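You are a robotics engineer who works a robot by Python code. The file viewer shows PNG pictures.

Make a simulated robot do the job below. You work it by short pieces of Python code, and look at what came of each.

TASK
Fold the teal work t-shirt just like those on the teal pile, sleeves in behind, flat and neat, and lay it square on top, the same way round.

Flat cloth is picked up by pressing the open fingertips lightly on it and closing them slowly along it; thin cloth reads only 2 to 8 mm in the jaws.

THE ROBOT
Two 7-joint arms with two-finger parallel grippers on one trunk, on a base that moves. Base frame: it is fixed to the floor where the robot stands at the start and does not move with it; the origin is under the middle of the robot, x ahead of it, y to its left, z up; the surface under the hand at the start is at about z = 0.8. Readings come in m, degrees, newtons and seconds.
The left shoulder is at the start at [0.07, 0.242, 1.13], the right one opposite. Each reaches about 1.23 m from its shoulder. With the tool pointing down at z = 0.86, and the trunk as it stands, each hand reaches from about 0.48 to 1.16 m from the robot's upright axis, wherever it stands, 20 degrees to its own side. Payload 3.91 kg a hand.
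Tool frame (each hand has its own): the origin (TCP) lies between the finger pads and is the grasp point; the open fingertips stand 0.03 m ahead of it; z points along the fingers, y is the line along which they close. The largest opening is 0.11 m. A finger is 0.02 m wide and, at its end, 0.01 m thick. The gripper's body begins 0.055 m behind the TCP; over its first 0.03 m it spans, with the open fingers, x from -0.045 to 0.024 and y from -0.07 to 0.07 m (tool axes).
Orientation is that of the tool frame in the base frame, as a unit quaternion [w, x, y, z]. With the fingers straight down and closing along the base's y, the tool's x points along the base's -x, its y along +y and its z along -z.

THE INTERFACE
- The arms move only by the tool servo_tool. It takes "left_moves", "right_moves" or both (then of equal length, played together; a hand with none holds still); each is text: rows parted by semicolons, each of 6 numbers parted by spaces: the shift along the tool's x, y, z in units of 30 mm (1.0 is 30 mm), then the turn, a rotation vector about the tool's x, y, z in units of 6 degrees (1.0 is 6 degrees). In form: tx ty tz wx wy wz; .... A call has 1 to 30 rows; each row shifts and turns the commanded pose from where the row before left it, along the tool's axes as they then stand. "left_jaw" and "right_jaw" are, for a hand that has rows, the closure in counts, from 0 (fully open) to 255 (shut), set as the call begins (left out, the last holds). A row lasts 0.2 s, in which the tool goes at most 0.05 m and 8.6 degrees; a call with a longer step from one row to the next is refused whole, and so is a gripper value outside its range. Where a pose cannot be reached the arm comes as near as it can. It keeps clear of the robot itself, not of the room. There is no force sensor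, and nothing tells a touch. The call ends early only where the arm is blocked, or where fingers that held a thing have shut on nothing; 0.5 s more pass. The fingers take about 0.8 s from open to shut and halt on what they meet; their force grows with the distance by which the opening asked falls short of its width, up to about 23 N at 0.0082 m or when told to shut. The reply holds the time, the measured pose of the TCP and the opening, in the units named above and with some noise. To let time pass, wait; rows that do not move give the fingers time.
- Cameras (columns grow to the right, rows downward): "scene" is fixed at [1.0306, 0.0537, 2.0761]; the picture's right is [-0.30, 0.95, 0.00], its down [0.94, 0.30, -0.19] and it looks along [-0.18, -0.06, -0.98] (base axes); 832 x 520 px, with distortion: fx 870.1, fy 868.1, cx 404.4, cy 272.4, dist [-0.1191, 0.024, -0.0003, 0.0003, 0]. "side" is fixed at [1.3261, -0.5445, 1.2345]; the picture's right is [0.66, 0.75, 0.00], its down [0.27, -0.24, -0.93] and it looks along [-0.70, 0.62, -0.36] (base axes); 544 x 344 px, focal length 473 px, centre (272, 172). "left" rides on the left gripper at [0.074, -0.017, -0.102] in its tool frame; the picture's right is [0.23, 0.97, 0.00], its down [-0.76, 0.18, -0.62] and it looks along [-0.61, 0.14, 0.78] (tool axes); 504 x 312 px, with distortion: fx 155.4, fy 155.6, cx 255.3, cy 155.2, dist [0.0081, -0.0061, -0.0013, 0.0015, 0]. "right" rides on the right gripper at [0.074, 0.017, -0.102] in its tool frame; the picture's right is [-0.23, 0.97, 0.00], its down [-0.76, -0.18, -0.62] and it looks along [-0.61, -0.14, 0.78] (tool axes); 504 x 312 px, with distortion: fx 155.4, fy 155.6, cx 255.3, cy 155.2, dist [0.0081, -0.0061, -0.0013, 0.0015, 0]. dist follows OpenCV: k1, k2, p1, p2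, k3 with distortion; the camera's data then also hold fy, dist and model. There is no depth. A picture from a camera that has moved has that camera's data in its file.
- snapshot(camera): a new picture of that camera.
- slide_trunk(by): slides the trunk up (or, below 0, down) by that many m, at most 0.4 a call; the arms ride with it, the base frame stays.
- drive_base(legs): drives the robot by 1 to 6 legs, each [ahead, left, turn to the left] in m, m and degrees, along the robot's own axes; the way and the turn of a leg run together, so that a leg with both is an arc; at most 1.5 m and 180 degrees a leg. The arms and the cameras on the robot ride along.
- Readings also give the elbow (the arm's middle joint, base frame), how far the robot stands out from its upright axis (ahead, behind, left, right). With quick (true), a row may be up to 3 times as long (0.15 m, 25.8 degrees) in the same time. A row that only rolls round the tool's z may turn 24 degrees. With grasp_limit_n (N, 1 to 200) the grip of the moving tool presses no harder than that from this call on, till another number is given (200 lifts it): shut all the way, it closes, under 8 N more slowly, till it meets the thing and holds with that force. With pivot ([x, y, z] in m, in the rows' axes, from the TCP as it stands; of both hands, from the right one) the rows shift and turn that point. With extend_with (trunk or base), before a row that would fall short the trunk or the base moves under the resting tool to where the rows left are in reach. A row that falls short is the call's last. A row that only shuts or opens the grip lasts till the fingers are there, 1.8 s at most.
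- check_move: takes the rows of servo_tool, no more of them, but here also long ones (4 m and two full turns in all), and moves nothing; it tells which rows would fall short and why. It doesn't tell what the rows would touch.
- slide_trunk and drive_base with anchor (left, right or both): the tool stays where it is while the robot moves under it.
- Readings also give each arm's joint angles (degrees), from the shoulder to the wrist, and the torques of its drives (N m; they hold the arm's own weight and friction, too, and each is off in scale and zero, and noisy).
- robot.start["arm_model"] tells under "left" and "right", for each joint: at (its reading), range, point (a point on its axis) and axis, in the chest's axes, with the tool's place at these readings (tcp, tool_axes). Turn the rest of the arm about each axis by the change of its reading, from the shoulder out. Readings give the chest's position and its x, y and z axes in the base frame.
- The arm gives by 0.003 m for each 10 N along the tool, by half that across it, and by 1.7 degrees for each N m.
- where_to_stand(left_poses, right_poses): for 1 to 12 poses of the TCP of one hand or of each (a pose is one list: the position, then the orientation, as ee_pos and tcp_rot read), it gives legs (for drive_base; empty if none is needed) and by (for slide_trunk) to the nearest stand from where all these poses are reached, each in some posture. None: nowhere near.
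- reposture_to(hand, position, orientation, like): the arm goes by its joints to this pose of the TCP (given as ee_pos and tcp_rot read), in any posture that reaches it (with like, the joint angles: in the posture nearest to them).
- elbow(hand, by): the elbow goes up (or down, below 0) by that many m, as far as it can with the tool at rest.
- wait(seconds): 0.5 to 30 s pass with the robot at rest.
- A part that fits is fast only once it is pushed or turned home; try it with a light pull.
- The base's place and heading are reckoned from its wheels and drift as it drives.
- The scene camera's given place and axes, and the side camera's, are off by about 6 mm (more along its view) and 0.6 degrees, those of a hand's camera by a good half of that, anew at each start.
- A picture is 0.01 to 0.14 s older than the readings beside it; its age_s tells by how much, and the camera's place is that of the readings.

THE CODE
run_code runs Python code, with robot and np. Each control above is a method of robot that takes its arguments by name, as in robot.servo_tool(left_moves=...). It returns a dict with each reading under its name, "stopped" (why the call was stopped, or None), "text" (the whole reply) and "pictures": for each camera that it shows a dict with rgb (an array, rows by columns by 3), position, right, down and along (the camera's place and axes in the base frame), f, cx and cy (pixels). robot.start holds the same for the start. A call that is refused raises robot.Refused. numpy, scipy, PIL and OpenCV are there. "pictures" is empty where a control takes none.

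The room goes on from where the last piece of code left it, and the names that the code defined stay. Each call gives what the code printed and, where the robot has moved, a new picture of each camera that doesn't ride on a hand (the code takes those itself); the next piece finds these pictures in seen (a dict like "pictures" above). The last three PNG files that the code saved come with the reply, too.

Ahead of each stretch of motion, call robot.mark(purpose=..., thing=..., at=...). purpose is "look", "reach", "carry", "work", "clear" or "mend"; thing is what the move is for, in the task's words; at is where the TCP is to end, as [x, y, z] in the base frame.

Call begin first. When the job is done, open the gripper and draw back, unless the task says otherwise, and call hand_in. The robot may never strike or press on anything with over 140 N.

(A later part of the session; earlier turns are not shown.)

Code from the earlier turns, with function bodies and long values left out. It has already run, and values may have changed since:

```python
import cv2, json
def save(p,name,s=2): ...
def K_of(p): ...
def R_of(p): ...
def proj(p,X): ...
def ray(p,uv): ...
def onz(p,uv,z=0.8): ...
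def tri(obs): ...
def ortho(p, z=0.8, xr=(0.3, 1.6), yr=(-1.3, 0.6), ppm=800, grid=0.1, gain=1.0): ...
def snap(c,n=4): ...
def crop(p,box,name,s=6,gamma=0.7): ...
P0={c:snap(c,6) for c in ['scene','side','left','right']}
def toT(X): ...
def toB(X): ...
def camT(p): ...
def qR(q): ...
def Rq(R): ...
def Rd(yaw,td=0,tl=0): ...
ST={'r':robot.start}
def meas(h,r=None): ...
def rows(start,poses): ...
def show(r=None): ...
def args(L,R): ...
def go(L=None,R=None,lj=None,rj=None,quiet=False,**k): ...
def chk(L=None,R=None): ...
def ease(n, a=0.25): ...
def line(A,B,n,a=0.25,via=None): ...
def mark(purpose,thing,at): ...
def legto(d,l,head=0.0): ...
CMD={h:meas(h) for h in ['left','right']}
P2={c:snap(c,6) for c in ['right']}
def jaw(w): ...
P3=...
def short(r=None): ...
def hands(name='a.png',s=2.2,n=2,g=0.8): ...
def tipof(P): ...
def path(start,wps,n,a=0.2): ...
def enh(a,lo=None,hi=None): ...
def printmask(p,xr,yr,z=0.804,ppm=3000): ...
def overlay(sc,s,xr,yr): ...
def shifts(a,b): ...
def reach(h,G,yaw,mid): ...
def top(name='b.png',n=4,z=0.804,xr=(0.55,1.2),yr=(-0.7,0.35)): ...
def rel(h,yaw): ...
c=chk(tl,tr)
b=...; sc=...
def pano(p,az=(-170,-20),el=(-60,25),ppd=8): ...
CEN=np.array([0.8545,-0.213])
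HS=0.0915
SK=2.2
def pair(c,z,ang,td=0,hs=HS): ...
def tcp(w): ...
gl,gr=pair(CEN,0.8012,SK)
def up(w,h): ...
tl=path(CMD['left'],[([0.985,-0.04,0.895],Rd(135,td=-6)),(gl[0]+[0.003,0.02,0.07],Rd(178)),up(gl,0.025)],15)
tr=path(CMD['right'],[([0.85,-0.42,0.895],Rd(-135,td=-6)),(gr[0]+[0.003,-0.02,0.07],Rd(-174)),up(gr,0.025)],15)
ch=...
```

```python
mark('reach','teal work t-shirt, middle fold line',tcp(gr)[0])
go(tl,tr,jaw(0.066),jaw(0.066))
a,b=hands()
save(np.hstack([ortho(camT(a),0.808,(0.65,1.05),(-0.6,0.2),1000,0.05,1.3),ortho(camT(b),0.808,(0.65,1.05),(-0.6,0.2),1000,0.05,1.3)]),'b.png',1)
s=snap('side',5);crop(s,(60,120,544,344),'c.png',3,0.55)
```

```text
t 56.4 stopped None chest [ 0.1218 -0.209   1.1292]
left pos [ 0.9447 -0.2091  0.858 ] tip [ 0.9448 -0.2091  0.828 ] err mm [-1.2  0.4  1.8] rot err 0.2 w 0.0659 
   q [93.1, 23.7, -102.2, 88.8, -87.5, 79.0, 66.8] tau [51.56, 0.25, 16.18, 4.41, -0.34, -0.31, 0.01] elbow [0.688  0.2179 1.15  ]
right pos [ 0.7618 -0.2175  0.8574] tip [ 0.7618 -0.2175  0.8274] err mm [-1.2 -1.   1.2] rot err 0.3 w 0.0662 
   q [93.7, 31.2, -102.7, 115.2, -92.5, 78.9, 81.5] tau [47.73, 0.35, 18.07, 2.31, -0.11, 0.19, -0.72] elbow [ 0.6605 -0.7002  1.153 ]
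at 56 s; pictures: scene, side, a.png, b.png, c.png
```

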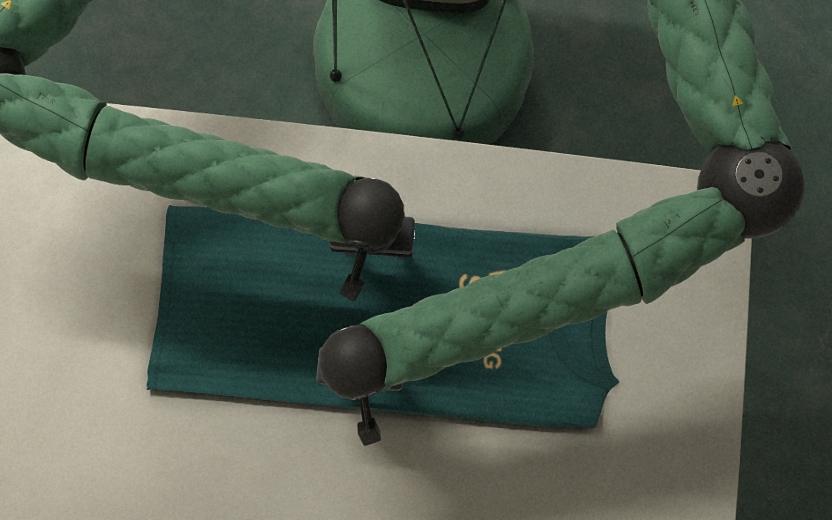

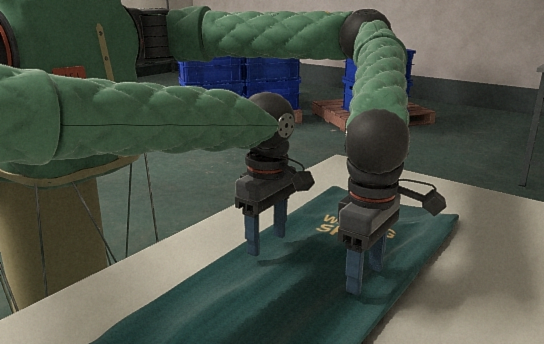

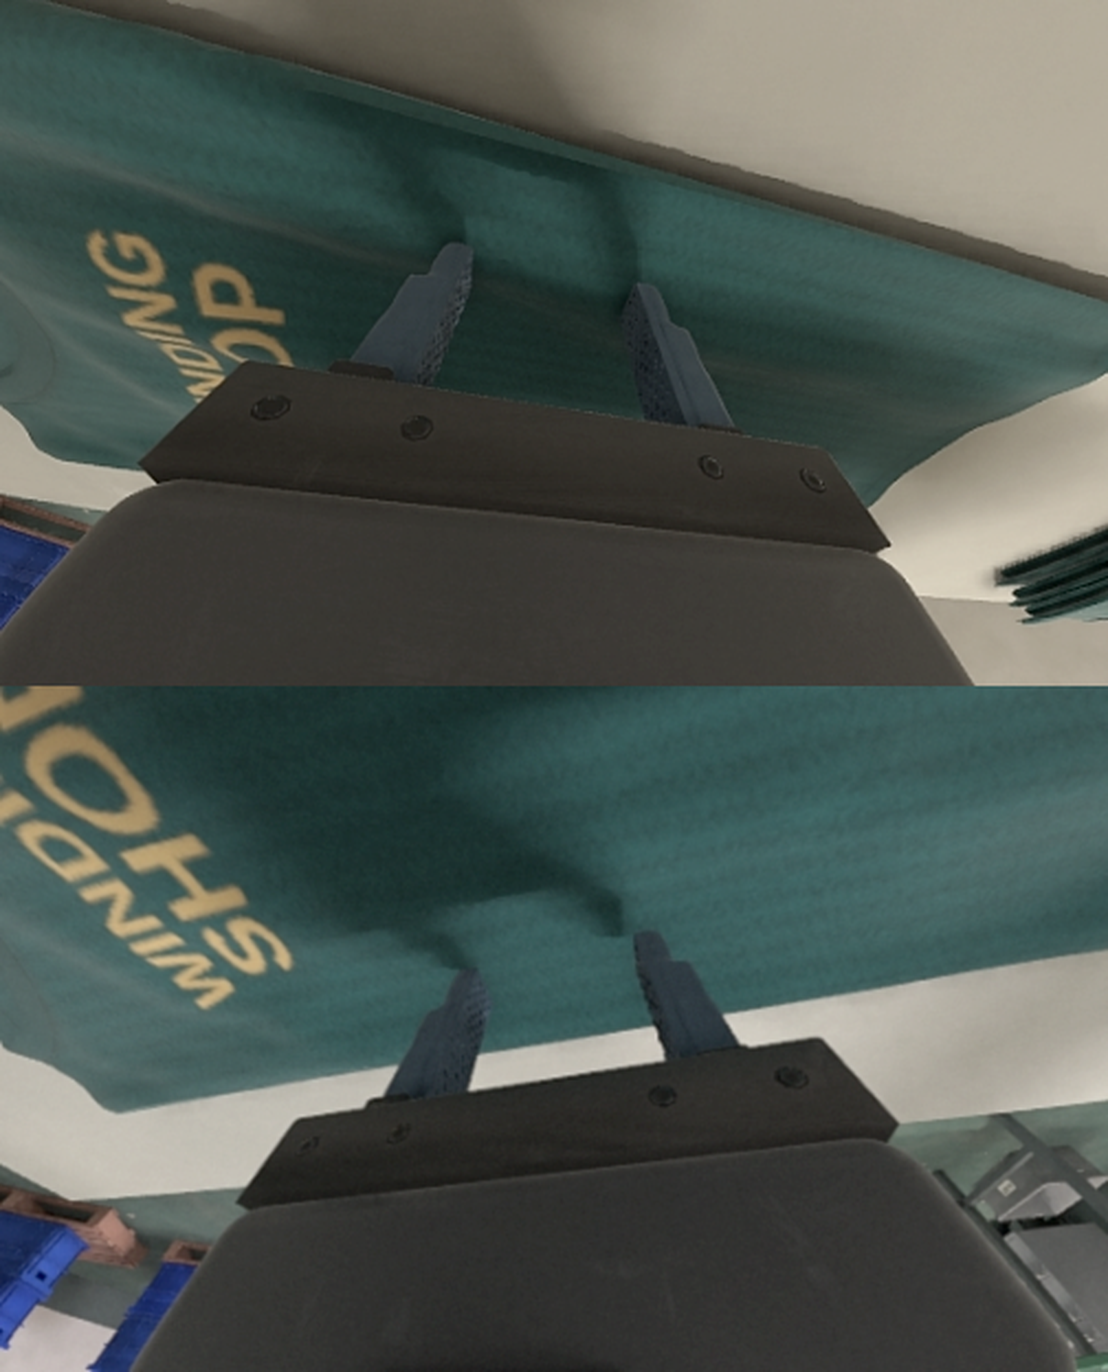

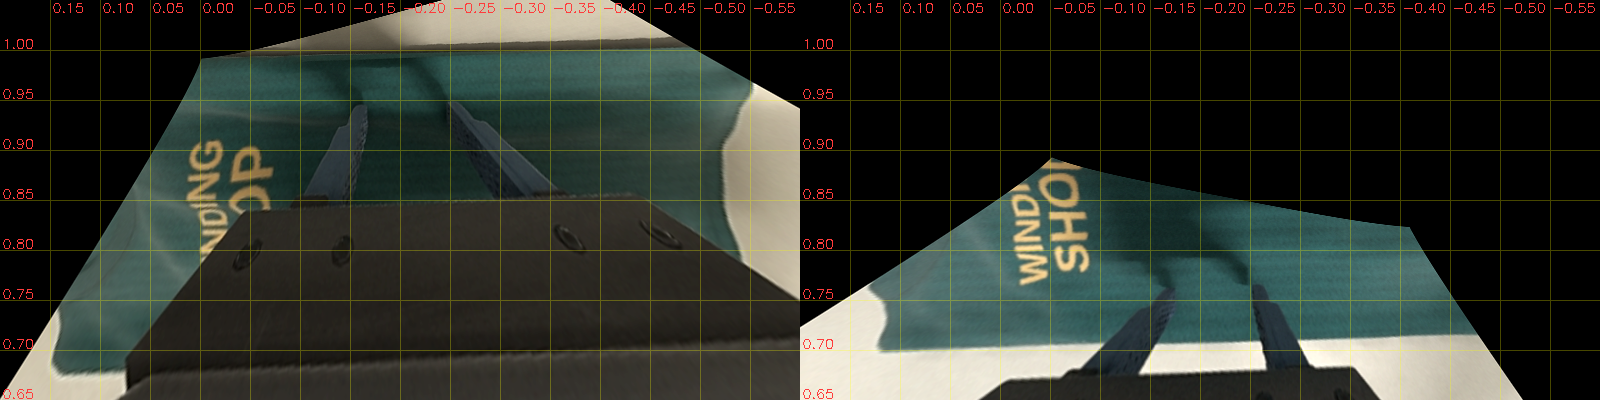

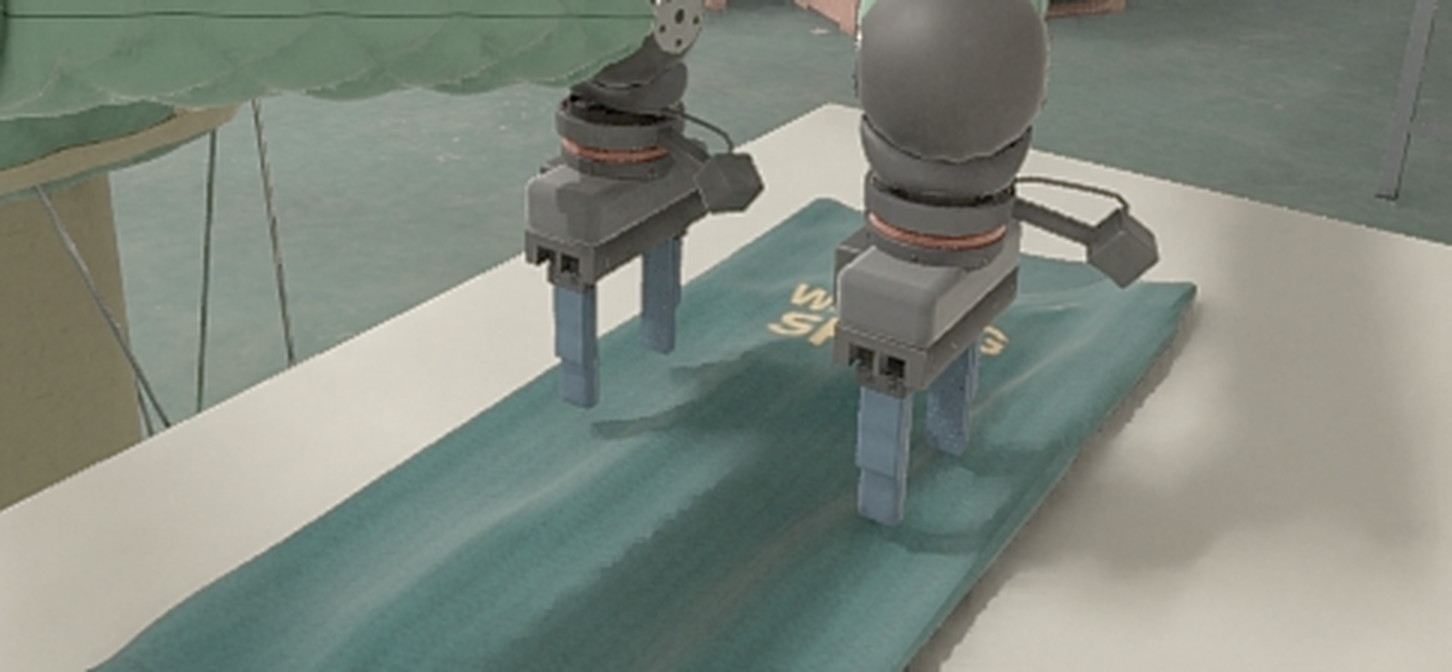

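```python
gl,gr=pair(CEN,0.8025,SK)
go(path(CMD['left'],[gl],5),path(CMD['right'],[gr],5),quiet=True);short()
a,b=hands()
s=snap('side',5);crop(s,(60,120,544,344),'c.png',3,0.55)
```

```text
l tip [ 0.9449 -0.2094  0.8057] err [-1.1  0.   3.2] w 0.0659 tau [50.33, -0.33, 15.29, 5.29, -0.42, -0.45, -0.08]
r tip [ 0.7622 -0.2173  0.8046] err [-0.9 -0.8  2.1] w 0.0661 tau [45.15, -0.9, 16.69, 2.34, 0.04, 0.09, -0.63]
at 58 s; pictures: scene, side, a.png, c.png
```

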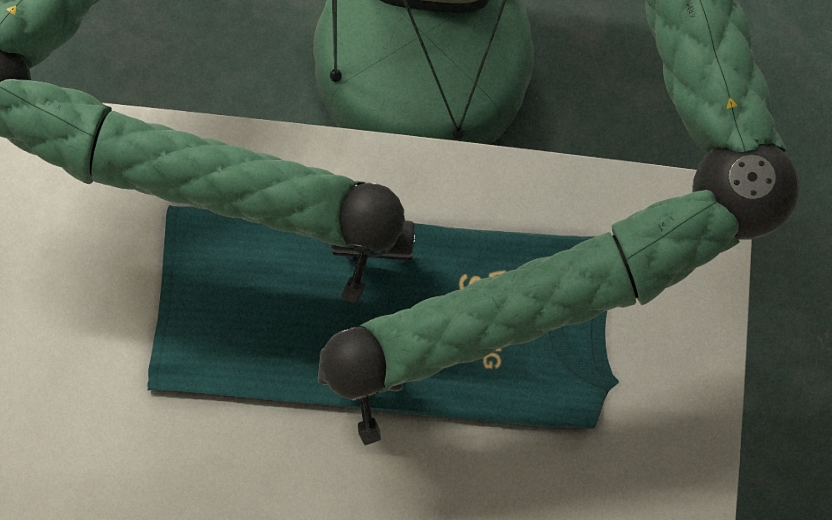

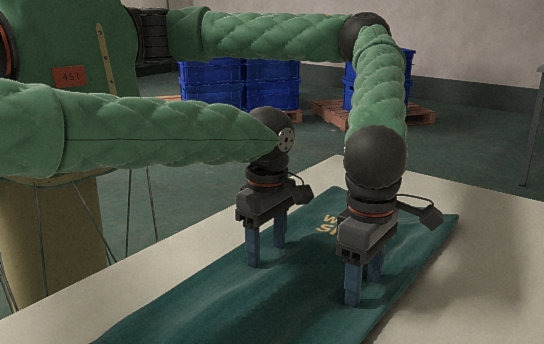

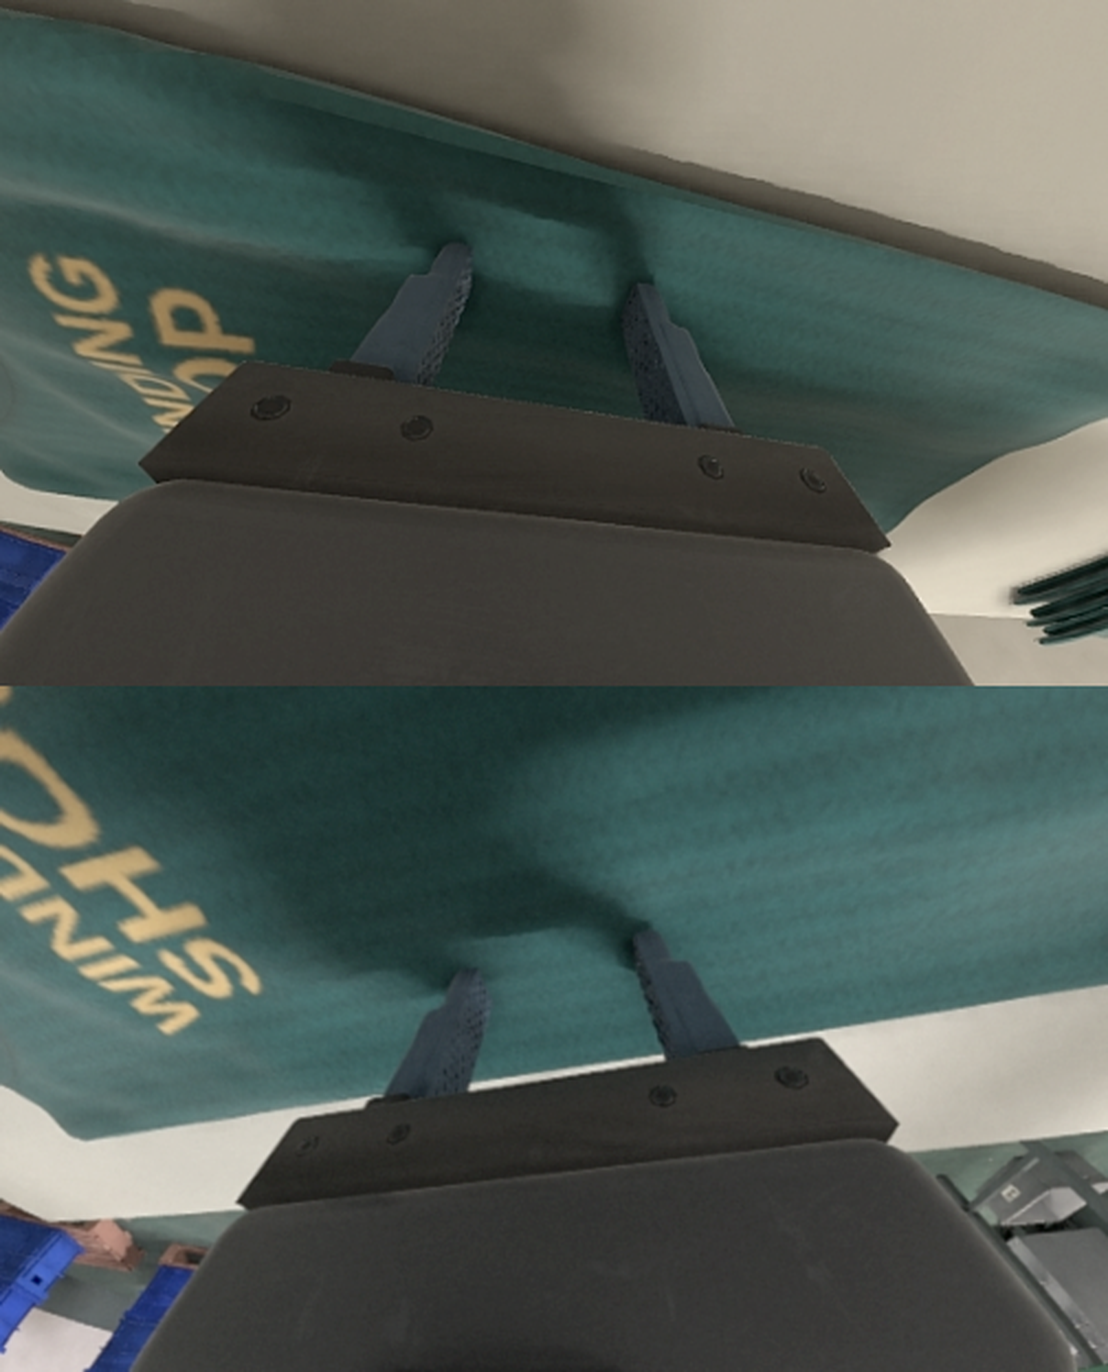

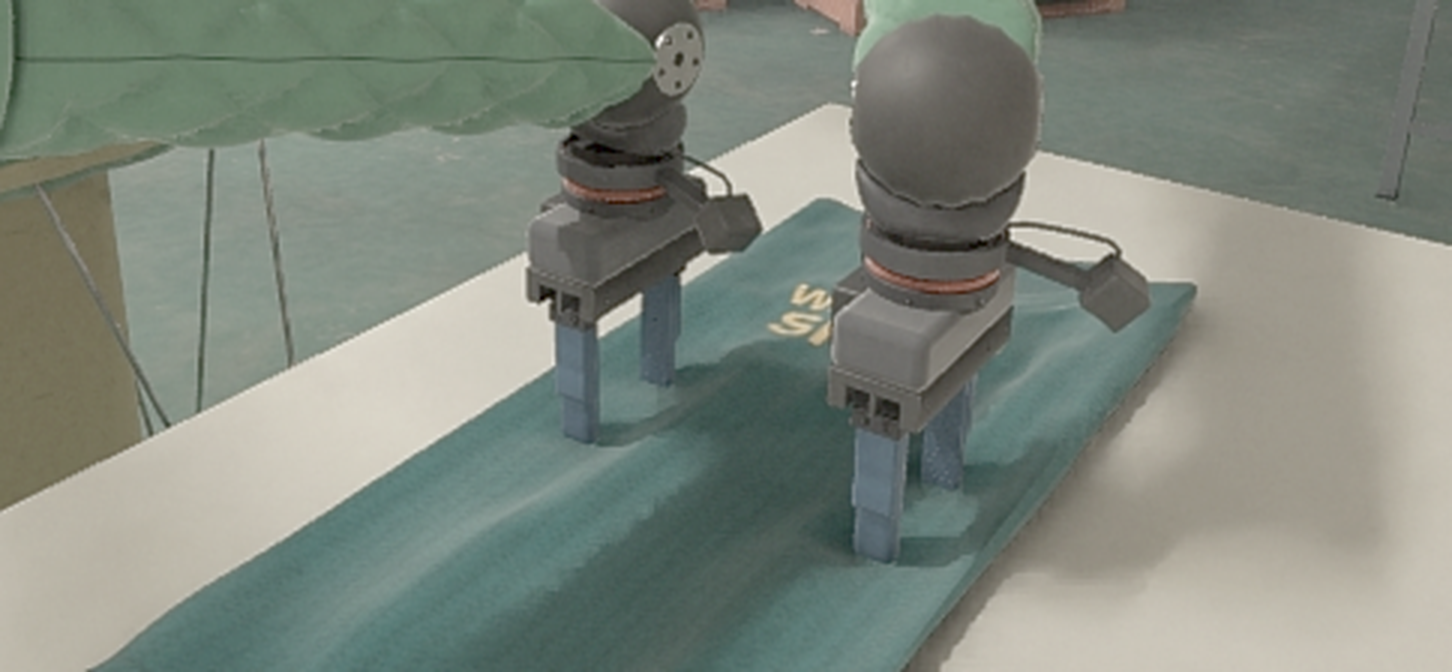

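```python
mark('work','teal work t-shirt, pinch middle fold line',CMD['right'][0])
go([(CMD['left'][0]-[0,0,0.0007],CMD['left'][1])],[(CMD['right'][0]-[0,0,0.0014],CMD['right'][1])],quiet=True);short()
go([CMD['left']],[CMD['right']],255,255,quiet=True,grasp_limit_n=7.5);short()
a,b=hands()
s=snap('side',5);crop(s,(60,120,544,344),'c.png',3,0.55)
```

```text
l tip [ 0.9447 -0.2093  0.8054] err [-1.3  0.2  3.6] w 0.0659 tau [48.01, -0.27, 13.71, 5.22, -0.36, -0.26, -0.18]
r tip [ 0.7623 -0.2175  0.8043] err [-0.8 -1.   3.2] w 0.0662 tau [43.5, -0.53, 14.88, 2.51, 0.05, 0.31, -0.66]
l tip [ 0.945  -0.2094  0.8058] err [-0.8 -0.   4. ] w 0.0119 tau [47.65, 0.74, 13.54, 5.96, -0.49, -0.4, -0.1]
r tip [ 0.7624 -0.2174  0.8046] err [-0.7 -0.8  3.5] w 0.0094 tau [42.91, -1.07, 15.17, 2.14, -0.05, 0.08, -0.65]
at 64 s; pictures: scene, side, a.png, c.png
```

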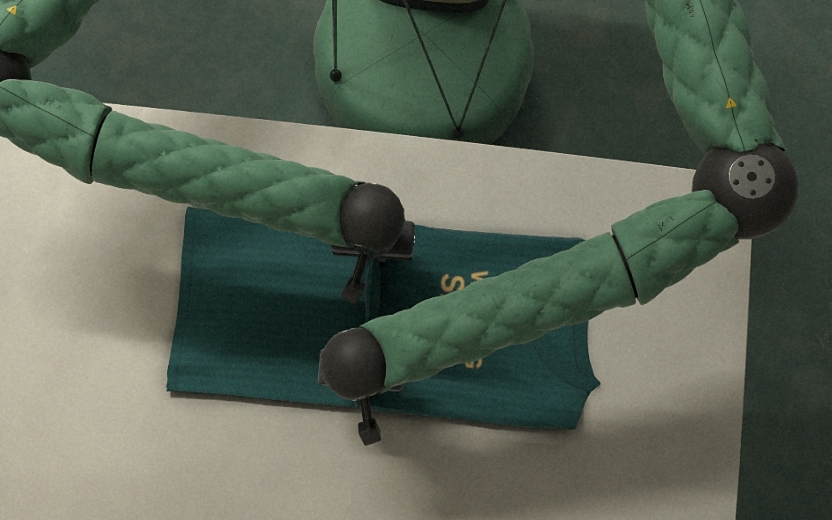

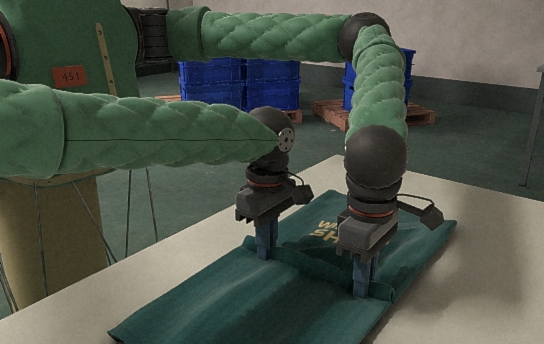

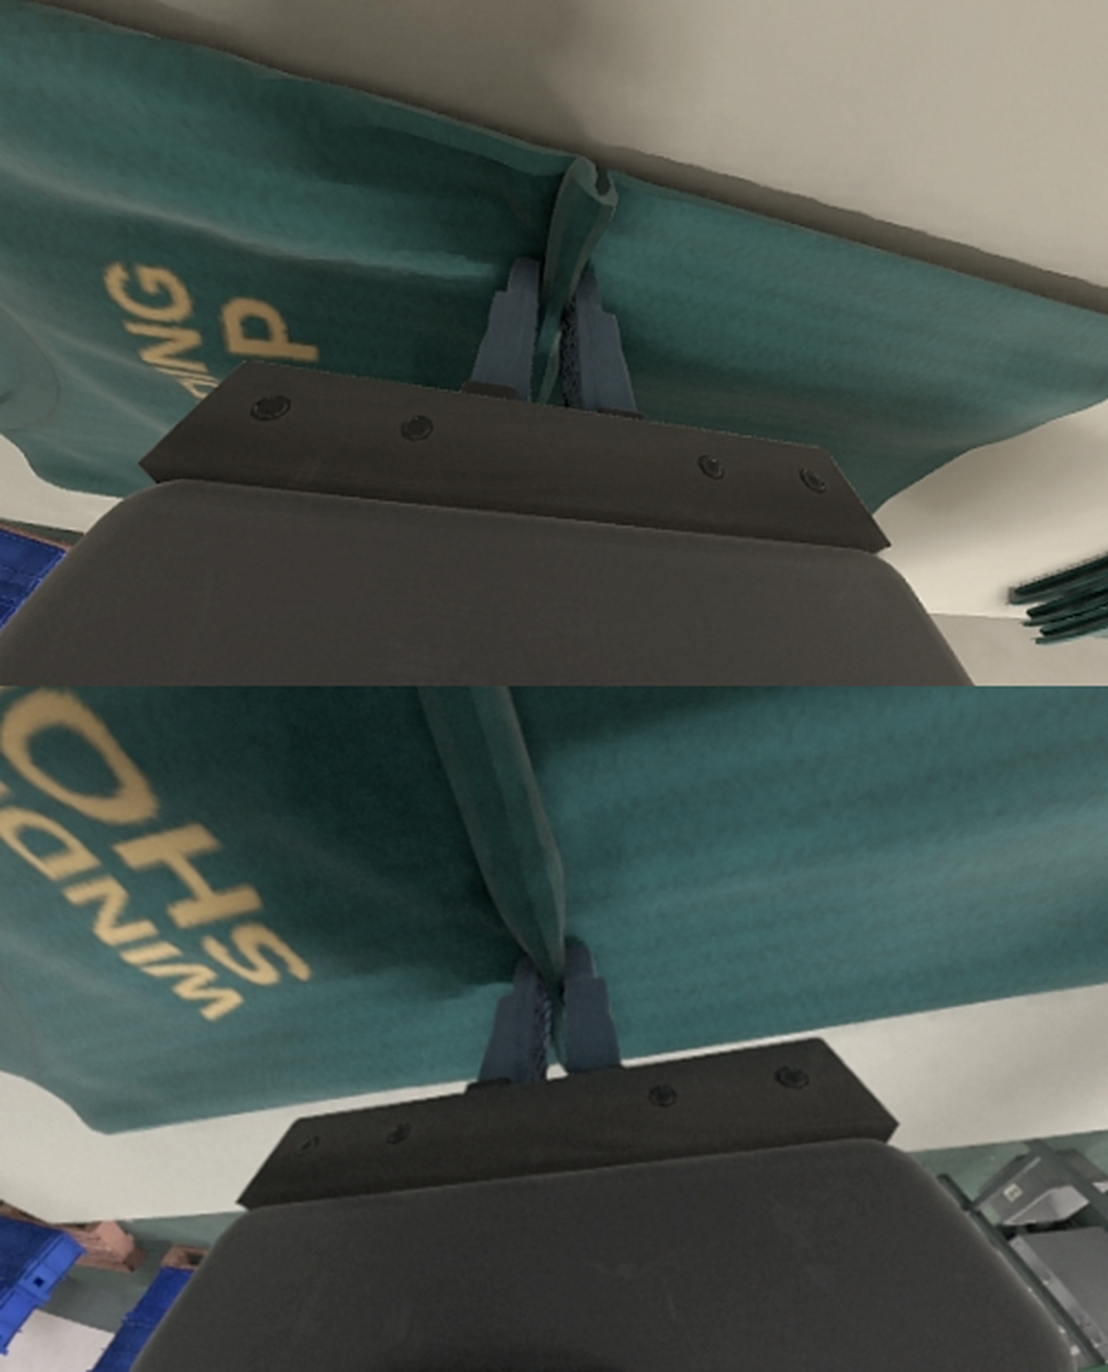

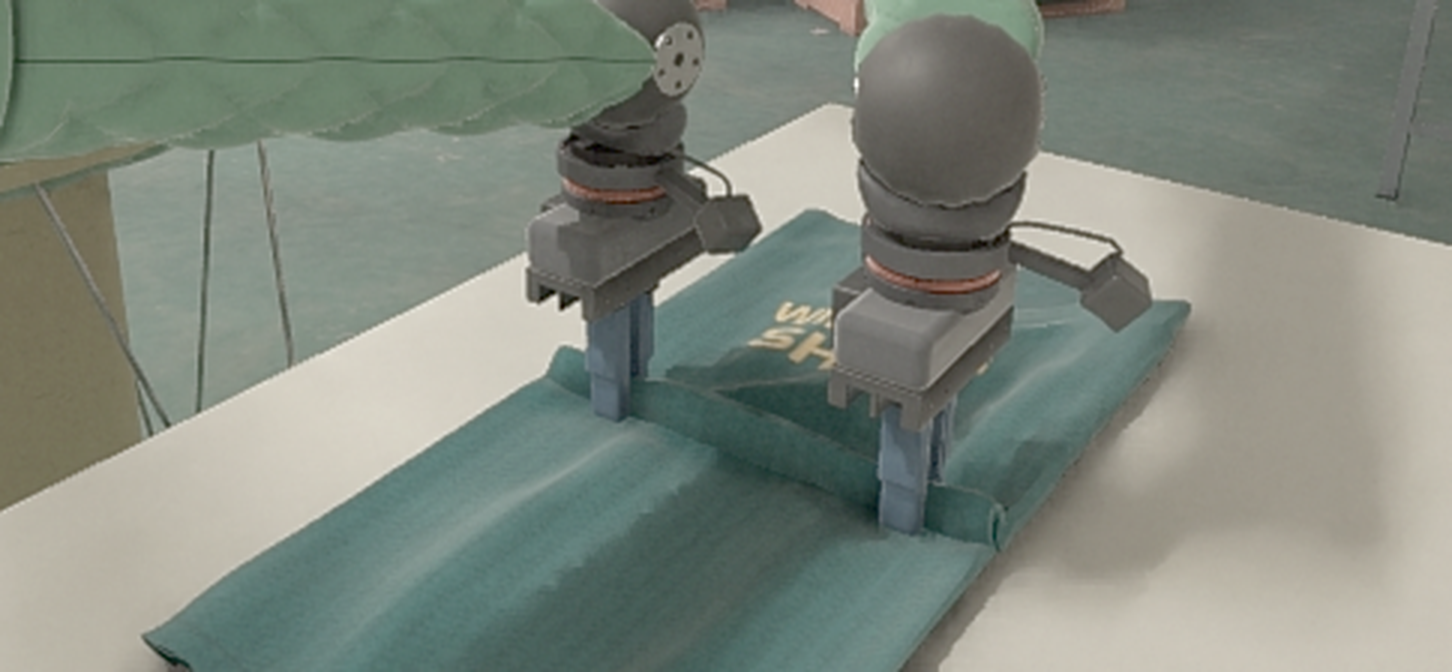

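```python
go([CMD['left']],[CMD['right']],255,255,quiet=True,grasp_limit_n=200);short()
ul,ur=pair(CEN,1.02,SK,hs=HS+0.001)
mark('work','teal work t-shirt, fold in half',tcp(ur)[0])
go(path(CMD['left'],[ul],13),path(CMD['right'],[ur],13),quiet=True);short()
a,b=hands()
s=snap('side',5);crop(s,(100,20,544,344),'c.png',3,0.55)
```

```text
l tip [ 0.9448 -0.2095  0.8055] err [-1.1 -0.2  3.7] w 0.008 tau [47.44, 0.96, 12.37, 5.33, -0.34, -0.16, -0.11]
r tip [ 0.7625 -0.2176  0.8045] err [-0.6 -1.1  3.4] w 0.0074 tau [42.95, 0.67, 14.77, 2.19, -0.07, 0.24, -0.65]
l tip [ 0.9457 -0.2085  1.0222] err [-1.1  0.8  2.2] w 0.0078 tau [50.13, -0.3, 17.02, 2.18, -0.29, -0.24, -0.12]
r tip [ 0.7606 -0.2175  1.0217] err [-1.5 -0.9  1.7] w 0.0074 tau [45.92, -0.79, 18.46, -1.94, -0.01, 0.25, -0.65]
at 70 s; pictures: scene, side, a.png, c.png
```

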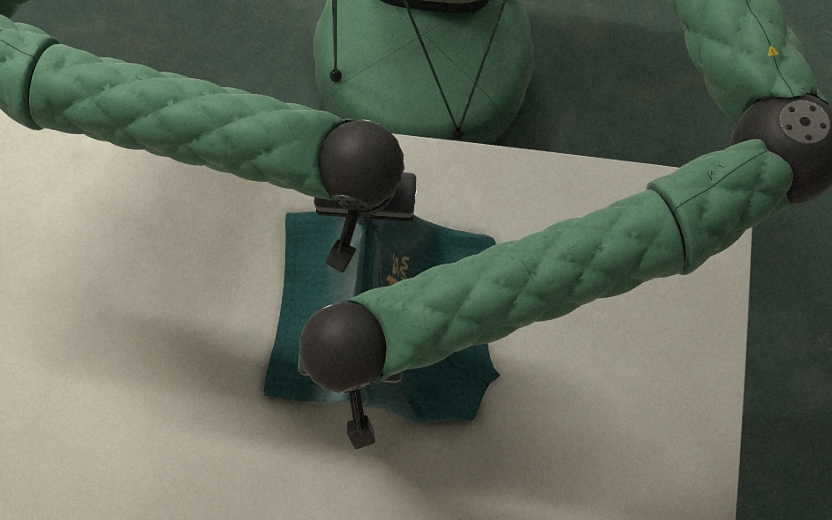

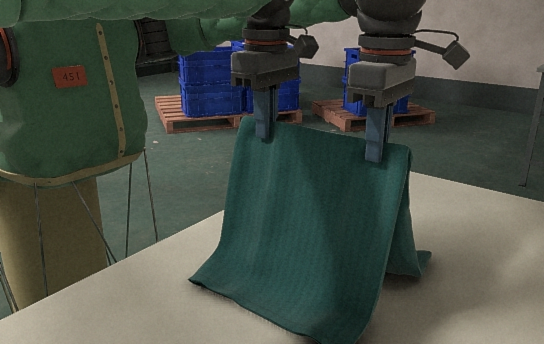

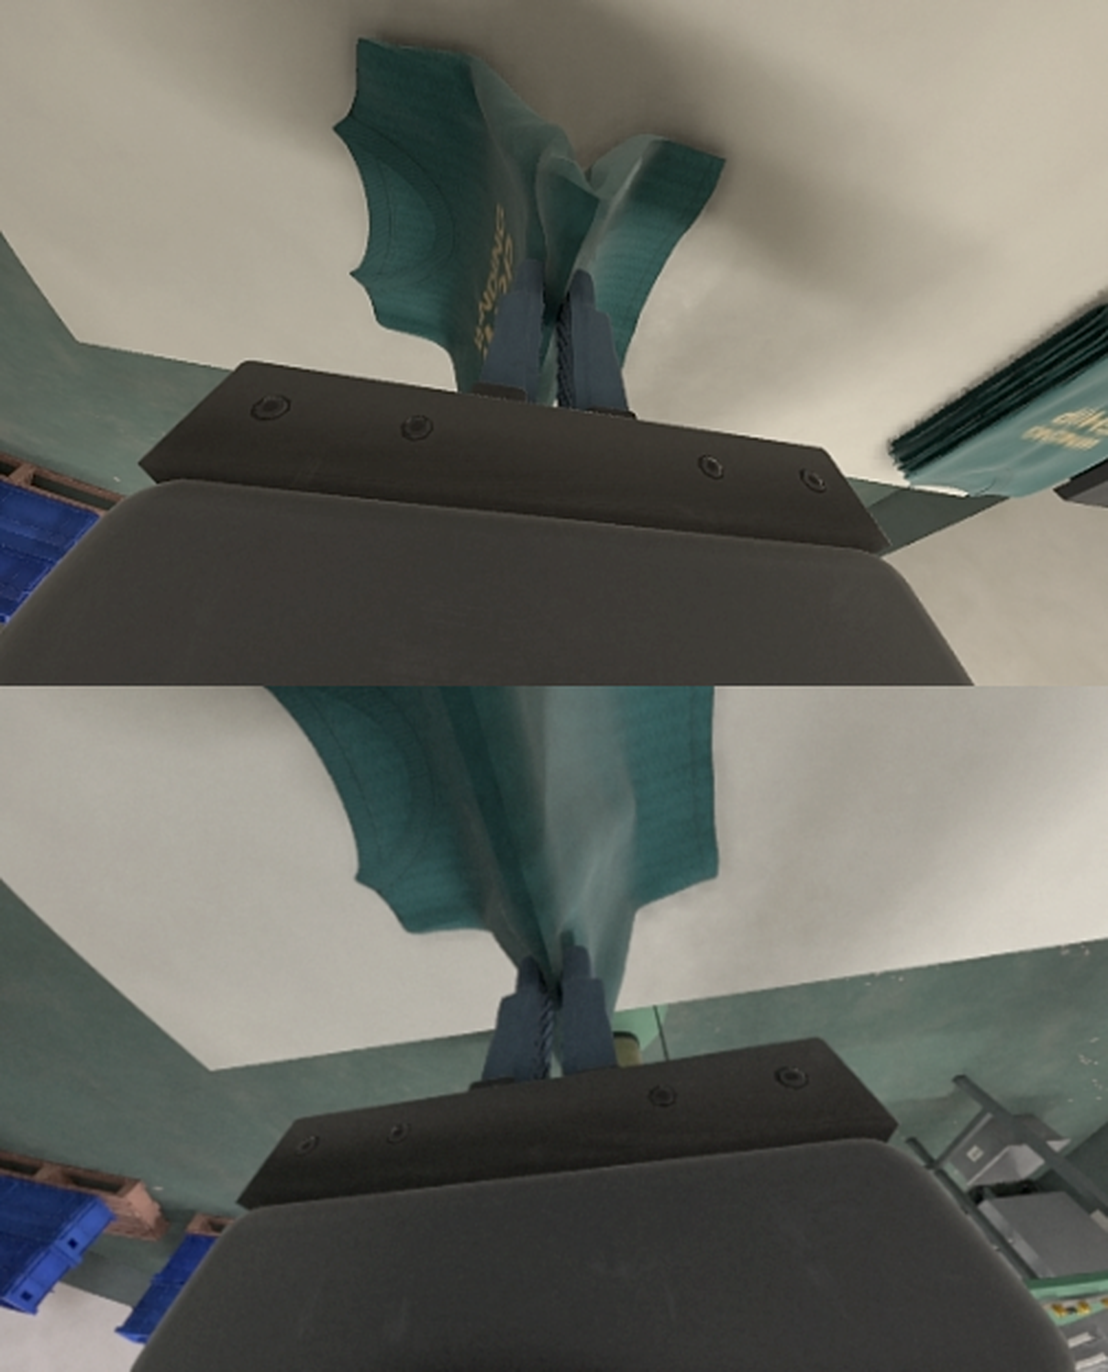

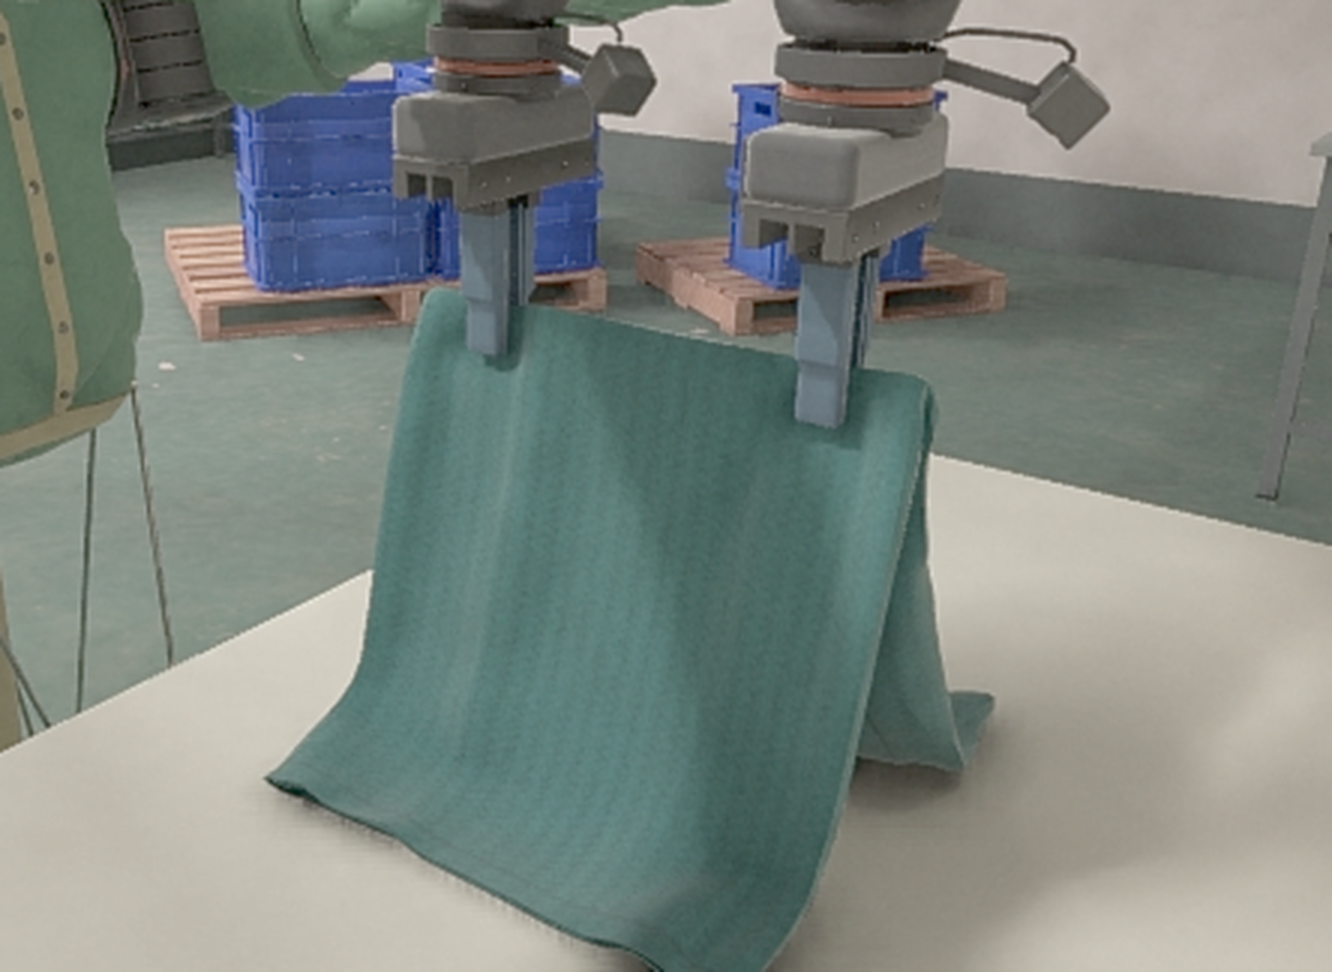

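```python
mark('carry','teal work t-shirt',tcp(ur)[0]+[0,0,0.2])
pre={h:meas(h) for h in ['left','right']}
r=robot.slide_trunk(by=0.2);ST['r']=r
for h in ['left','right']:
    CMD[h]=(CMD[h][0]+np.array([0,0,0.2]),CMD[h][1])
show()
a,b=hands()
s=snap('side',5);crop(s,(100,0,544,344),'c.png',3,0.55)
```

```text
t 72.8 stopped None chest [ 0.1243 -0.2092  1.3293]
left pos [ 0.9466 -0.209   1.2509] tip [ 0.9465 -0.2088  1.2209] err mm [-0.3  0.5  0.9] rot err 0.3 w 0.0078 
   q [103.9, 24.0, -96.8, 88.1, -77.8, 89.4, 65.5] tau [51.11, 0.84, 17.15, 1.99, -0.18, -0.3, 0.03] elbow [0.6743 0.2206 1.448 ]
right pos [ 0.7606 -0.2167  1.2505] tip [ 0.7606 -0.2167  1.2205] err mm [-1.5 -0.1  0.5] rot err 0.2 w 0.0074 
   q [105.3, 32.0, -94.0, 114.9, -77.2, 88.4, 80.1] tau [46.94, -0.74, 18.54, -1.37, 0.05, 0.3, -0.58] elbow [ 0.6411 -0.7056  1.454 ]
at 74 s; pictures: scene, side, a.png, c.png
```

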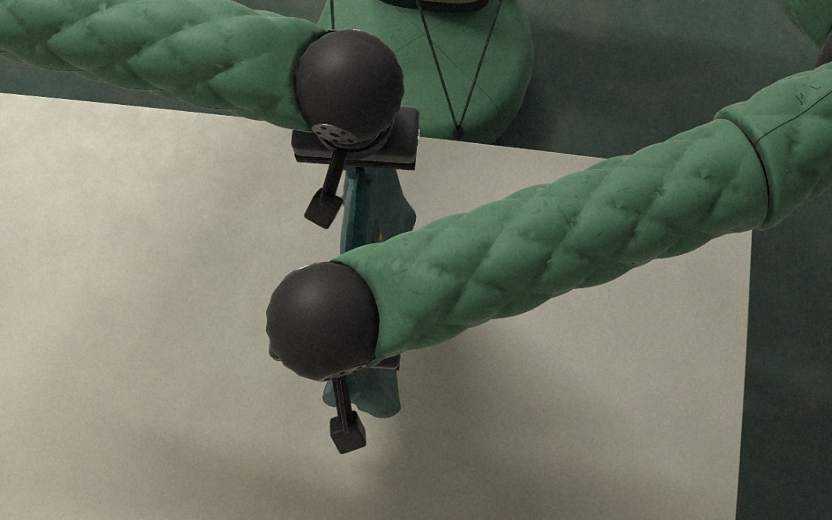

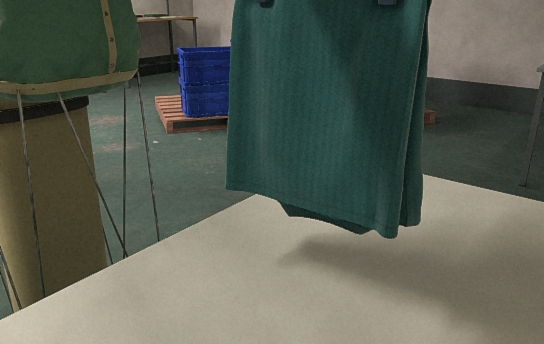

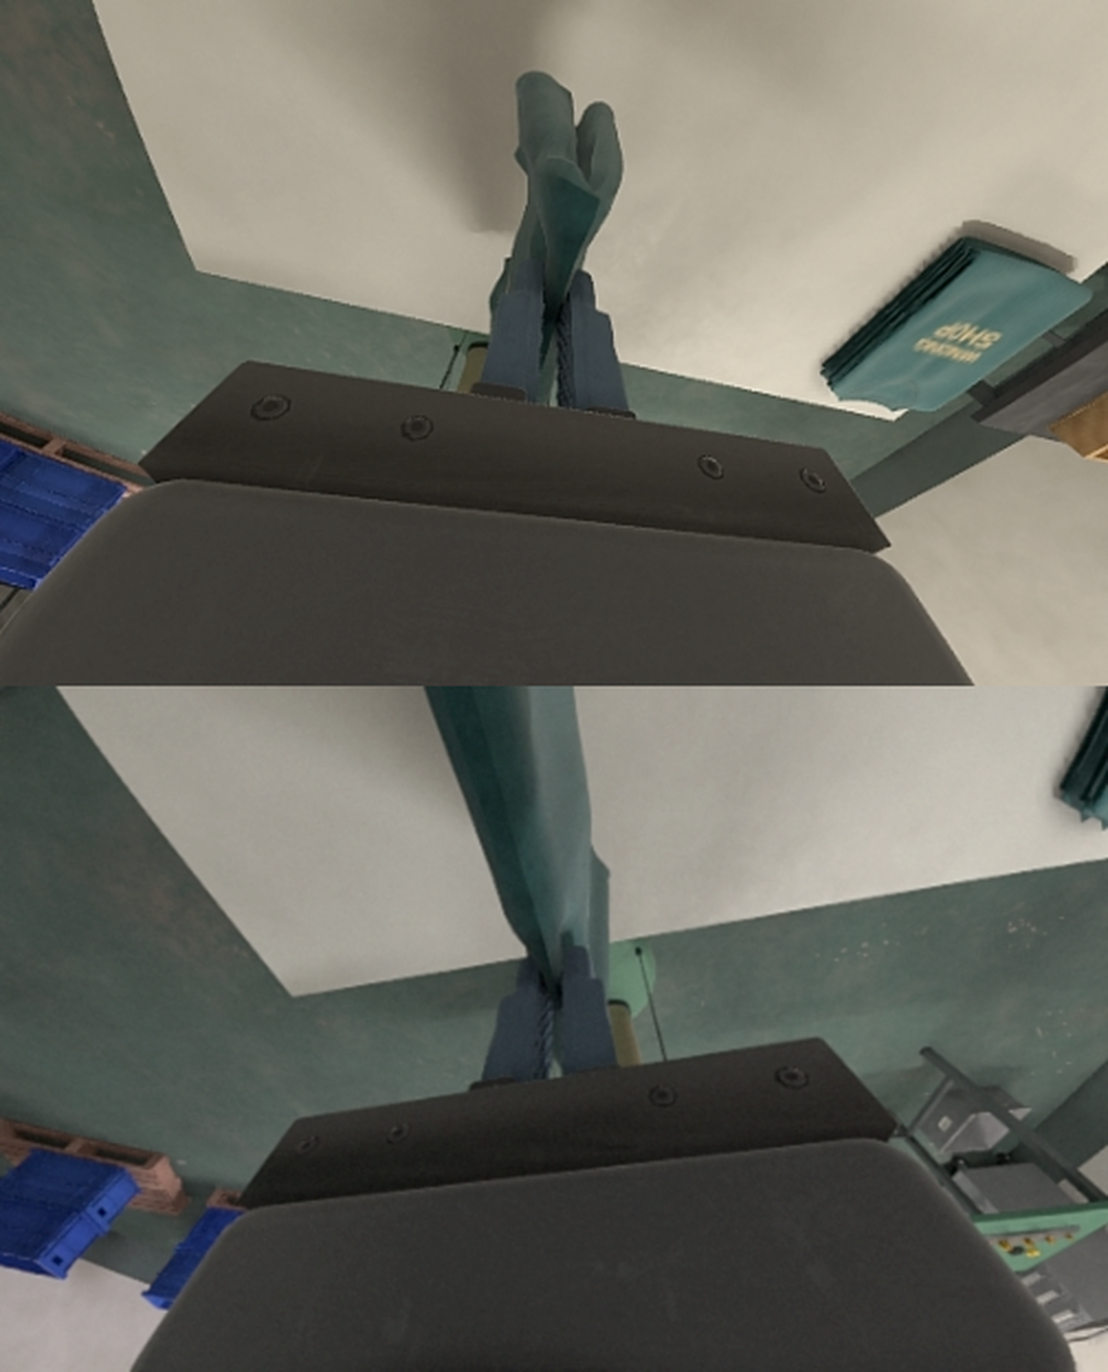

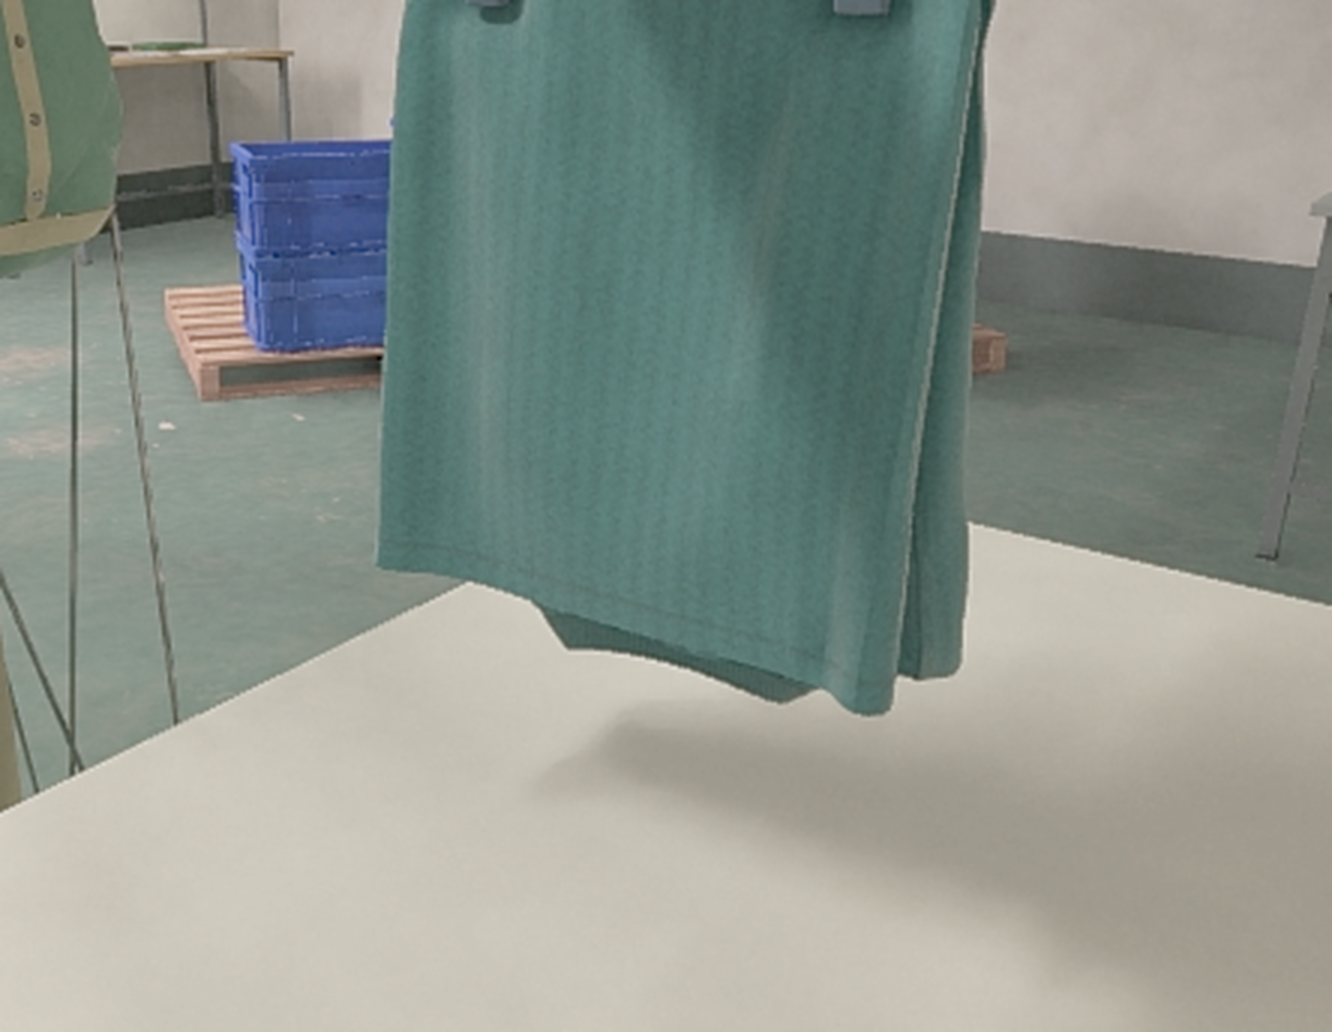

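```python
Sd=camT(s)
def onl(p,uv,l):
    v=ray(p,uv);t=(l-p['position'][1])/v[:,1];return p['position']+v*t[:,None]
print('hem',onl(Sd,[(100+378/3,567/3),(100+885/3,715/3)],-0.235),'\ncollar',onl(Sd,[(100+568/3,648/3),(100+783/3,703/3)],-0.17),'\nfingertips',onl(Sd,[(100+490/3,8/3),(100+862/3,15/3)],-0.225))
P5={'left':a,'right':b}
C1=np.array([0.60,-0.33]);tl=[];tr=[]
for u in ease(17,0.3):
    pl,pr=pair(CEN+(C1-CEN)*u,1.22,SK+(90-SK)*u,hs=HS+0.001);tl.append(tcp(pl));tr.append(tcp(pr))
c=chk(tl,tr)
if 'every row' in c['text']:
    mark('carry','teal work t-shirt',tr[-1][0])
    go(tl,tr)
    a,b=hands();P6={'left':a,'right':b}
    s=snap('side',5);crop(s,(0,0,400,344),'c.png',3,0.55)
```

```text
hem [[ 0.6741 -0.235   0.9127]
 [ 0.9859 -0.235   0.9215]] 
collar [[ 0.7636 -0.17    0.8623]
 [ 0.904  -0.17    0.8724]] 
fingertips [[ 0.7518 -0.225   1.2184]
 [ 0.9421 -0.225   1.2184]]
every row is in reach
t 78.8 stopped None chest [ 0.1188 -0.2125  1.3302]
left pos [ 0.5981 -0.2389  1.2521] tip [ 0.598  -0.2389  1.2221] err mm [-1.9 -1.4  2.1] rot err 0.4 w 0.0074 
   q [143.6, 16.8, -126.3, 130.6, -52.6, 51.2, 172.9] tau [31.26, 2.45, 6.72, -4.52, -0.31, -0.23, -0.08] elbow [0.5093 0.1614 1.741 ]
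right pos [ 0.5974 -0.424   1.2515] tip [ 0.5975 -0.4239  1.2215] err mm [-2.6 -1.5  1.5] rot err 0.2 w 0.0072 
   q [102.7, 60.7, -86.6, 140.4, -75.4, 94.3, -9.7] tau [30.35, -4.71, 14.38, -1.77, -0.13, 0.21, -0.67] elbow [ 0.4687 -0.9049  1.399 ]
at 80 s; pictures: scene, side, a.png, c.png
```

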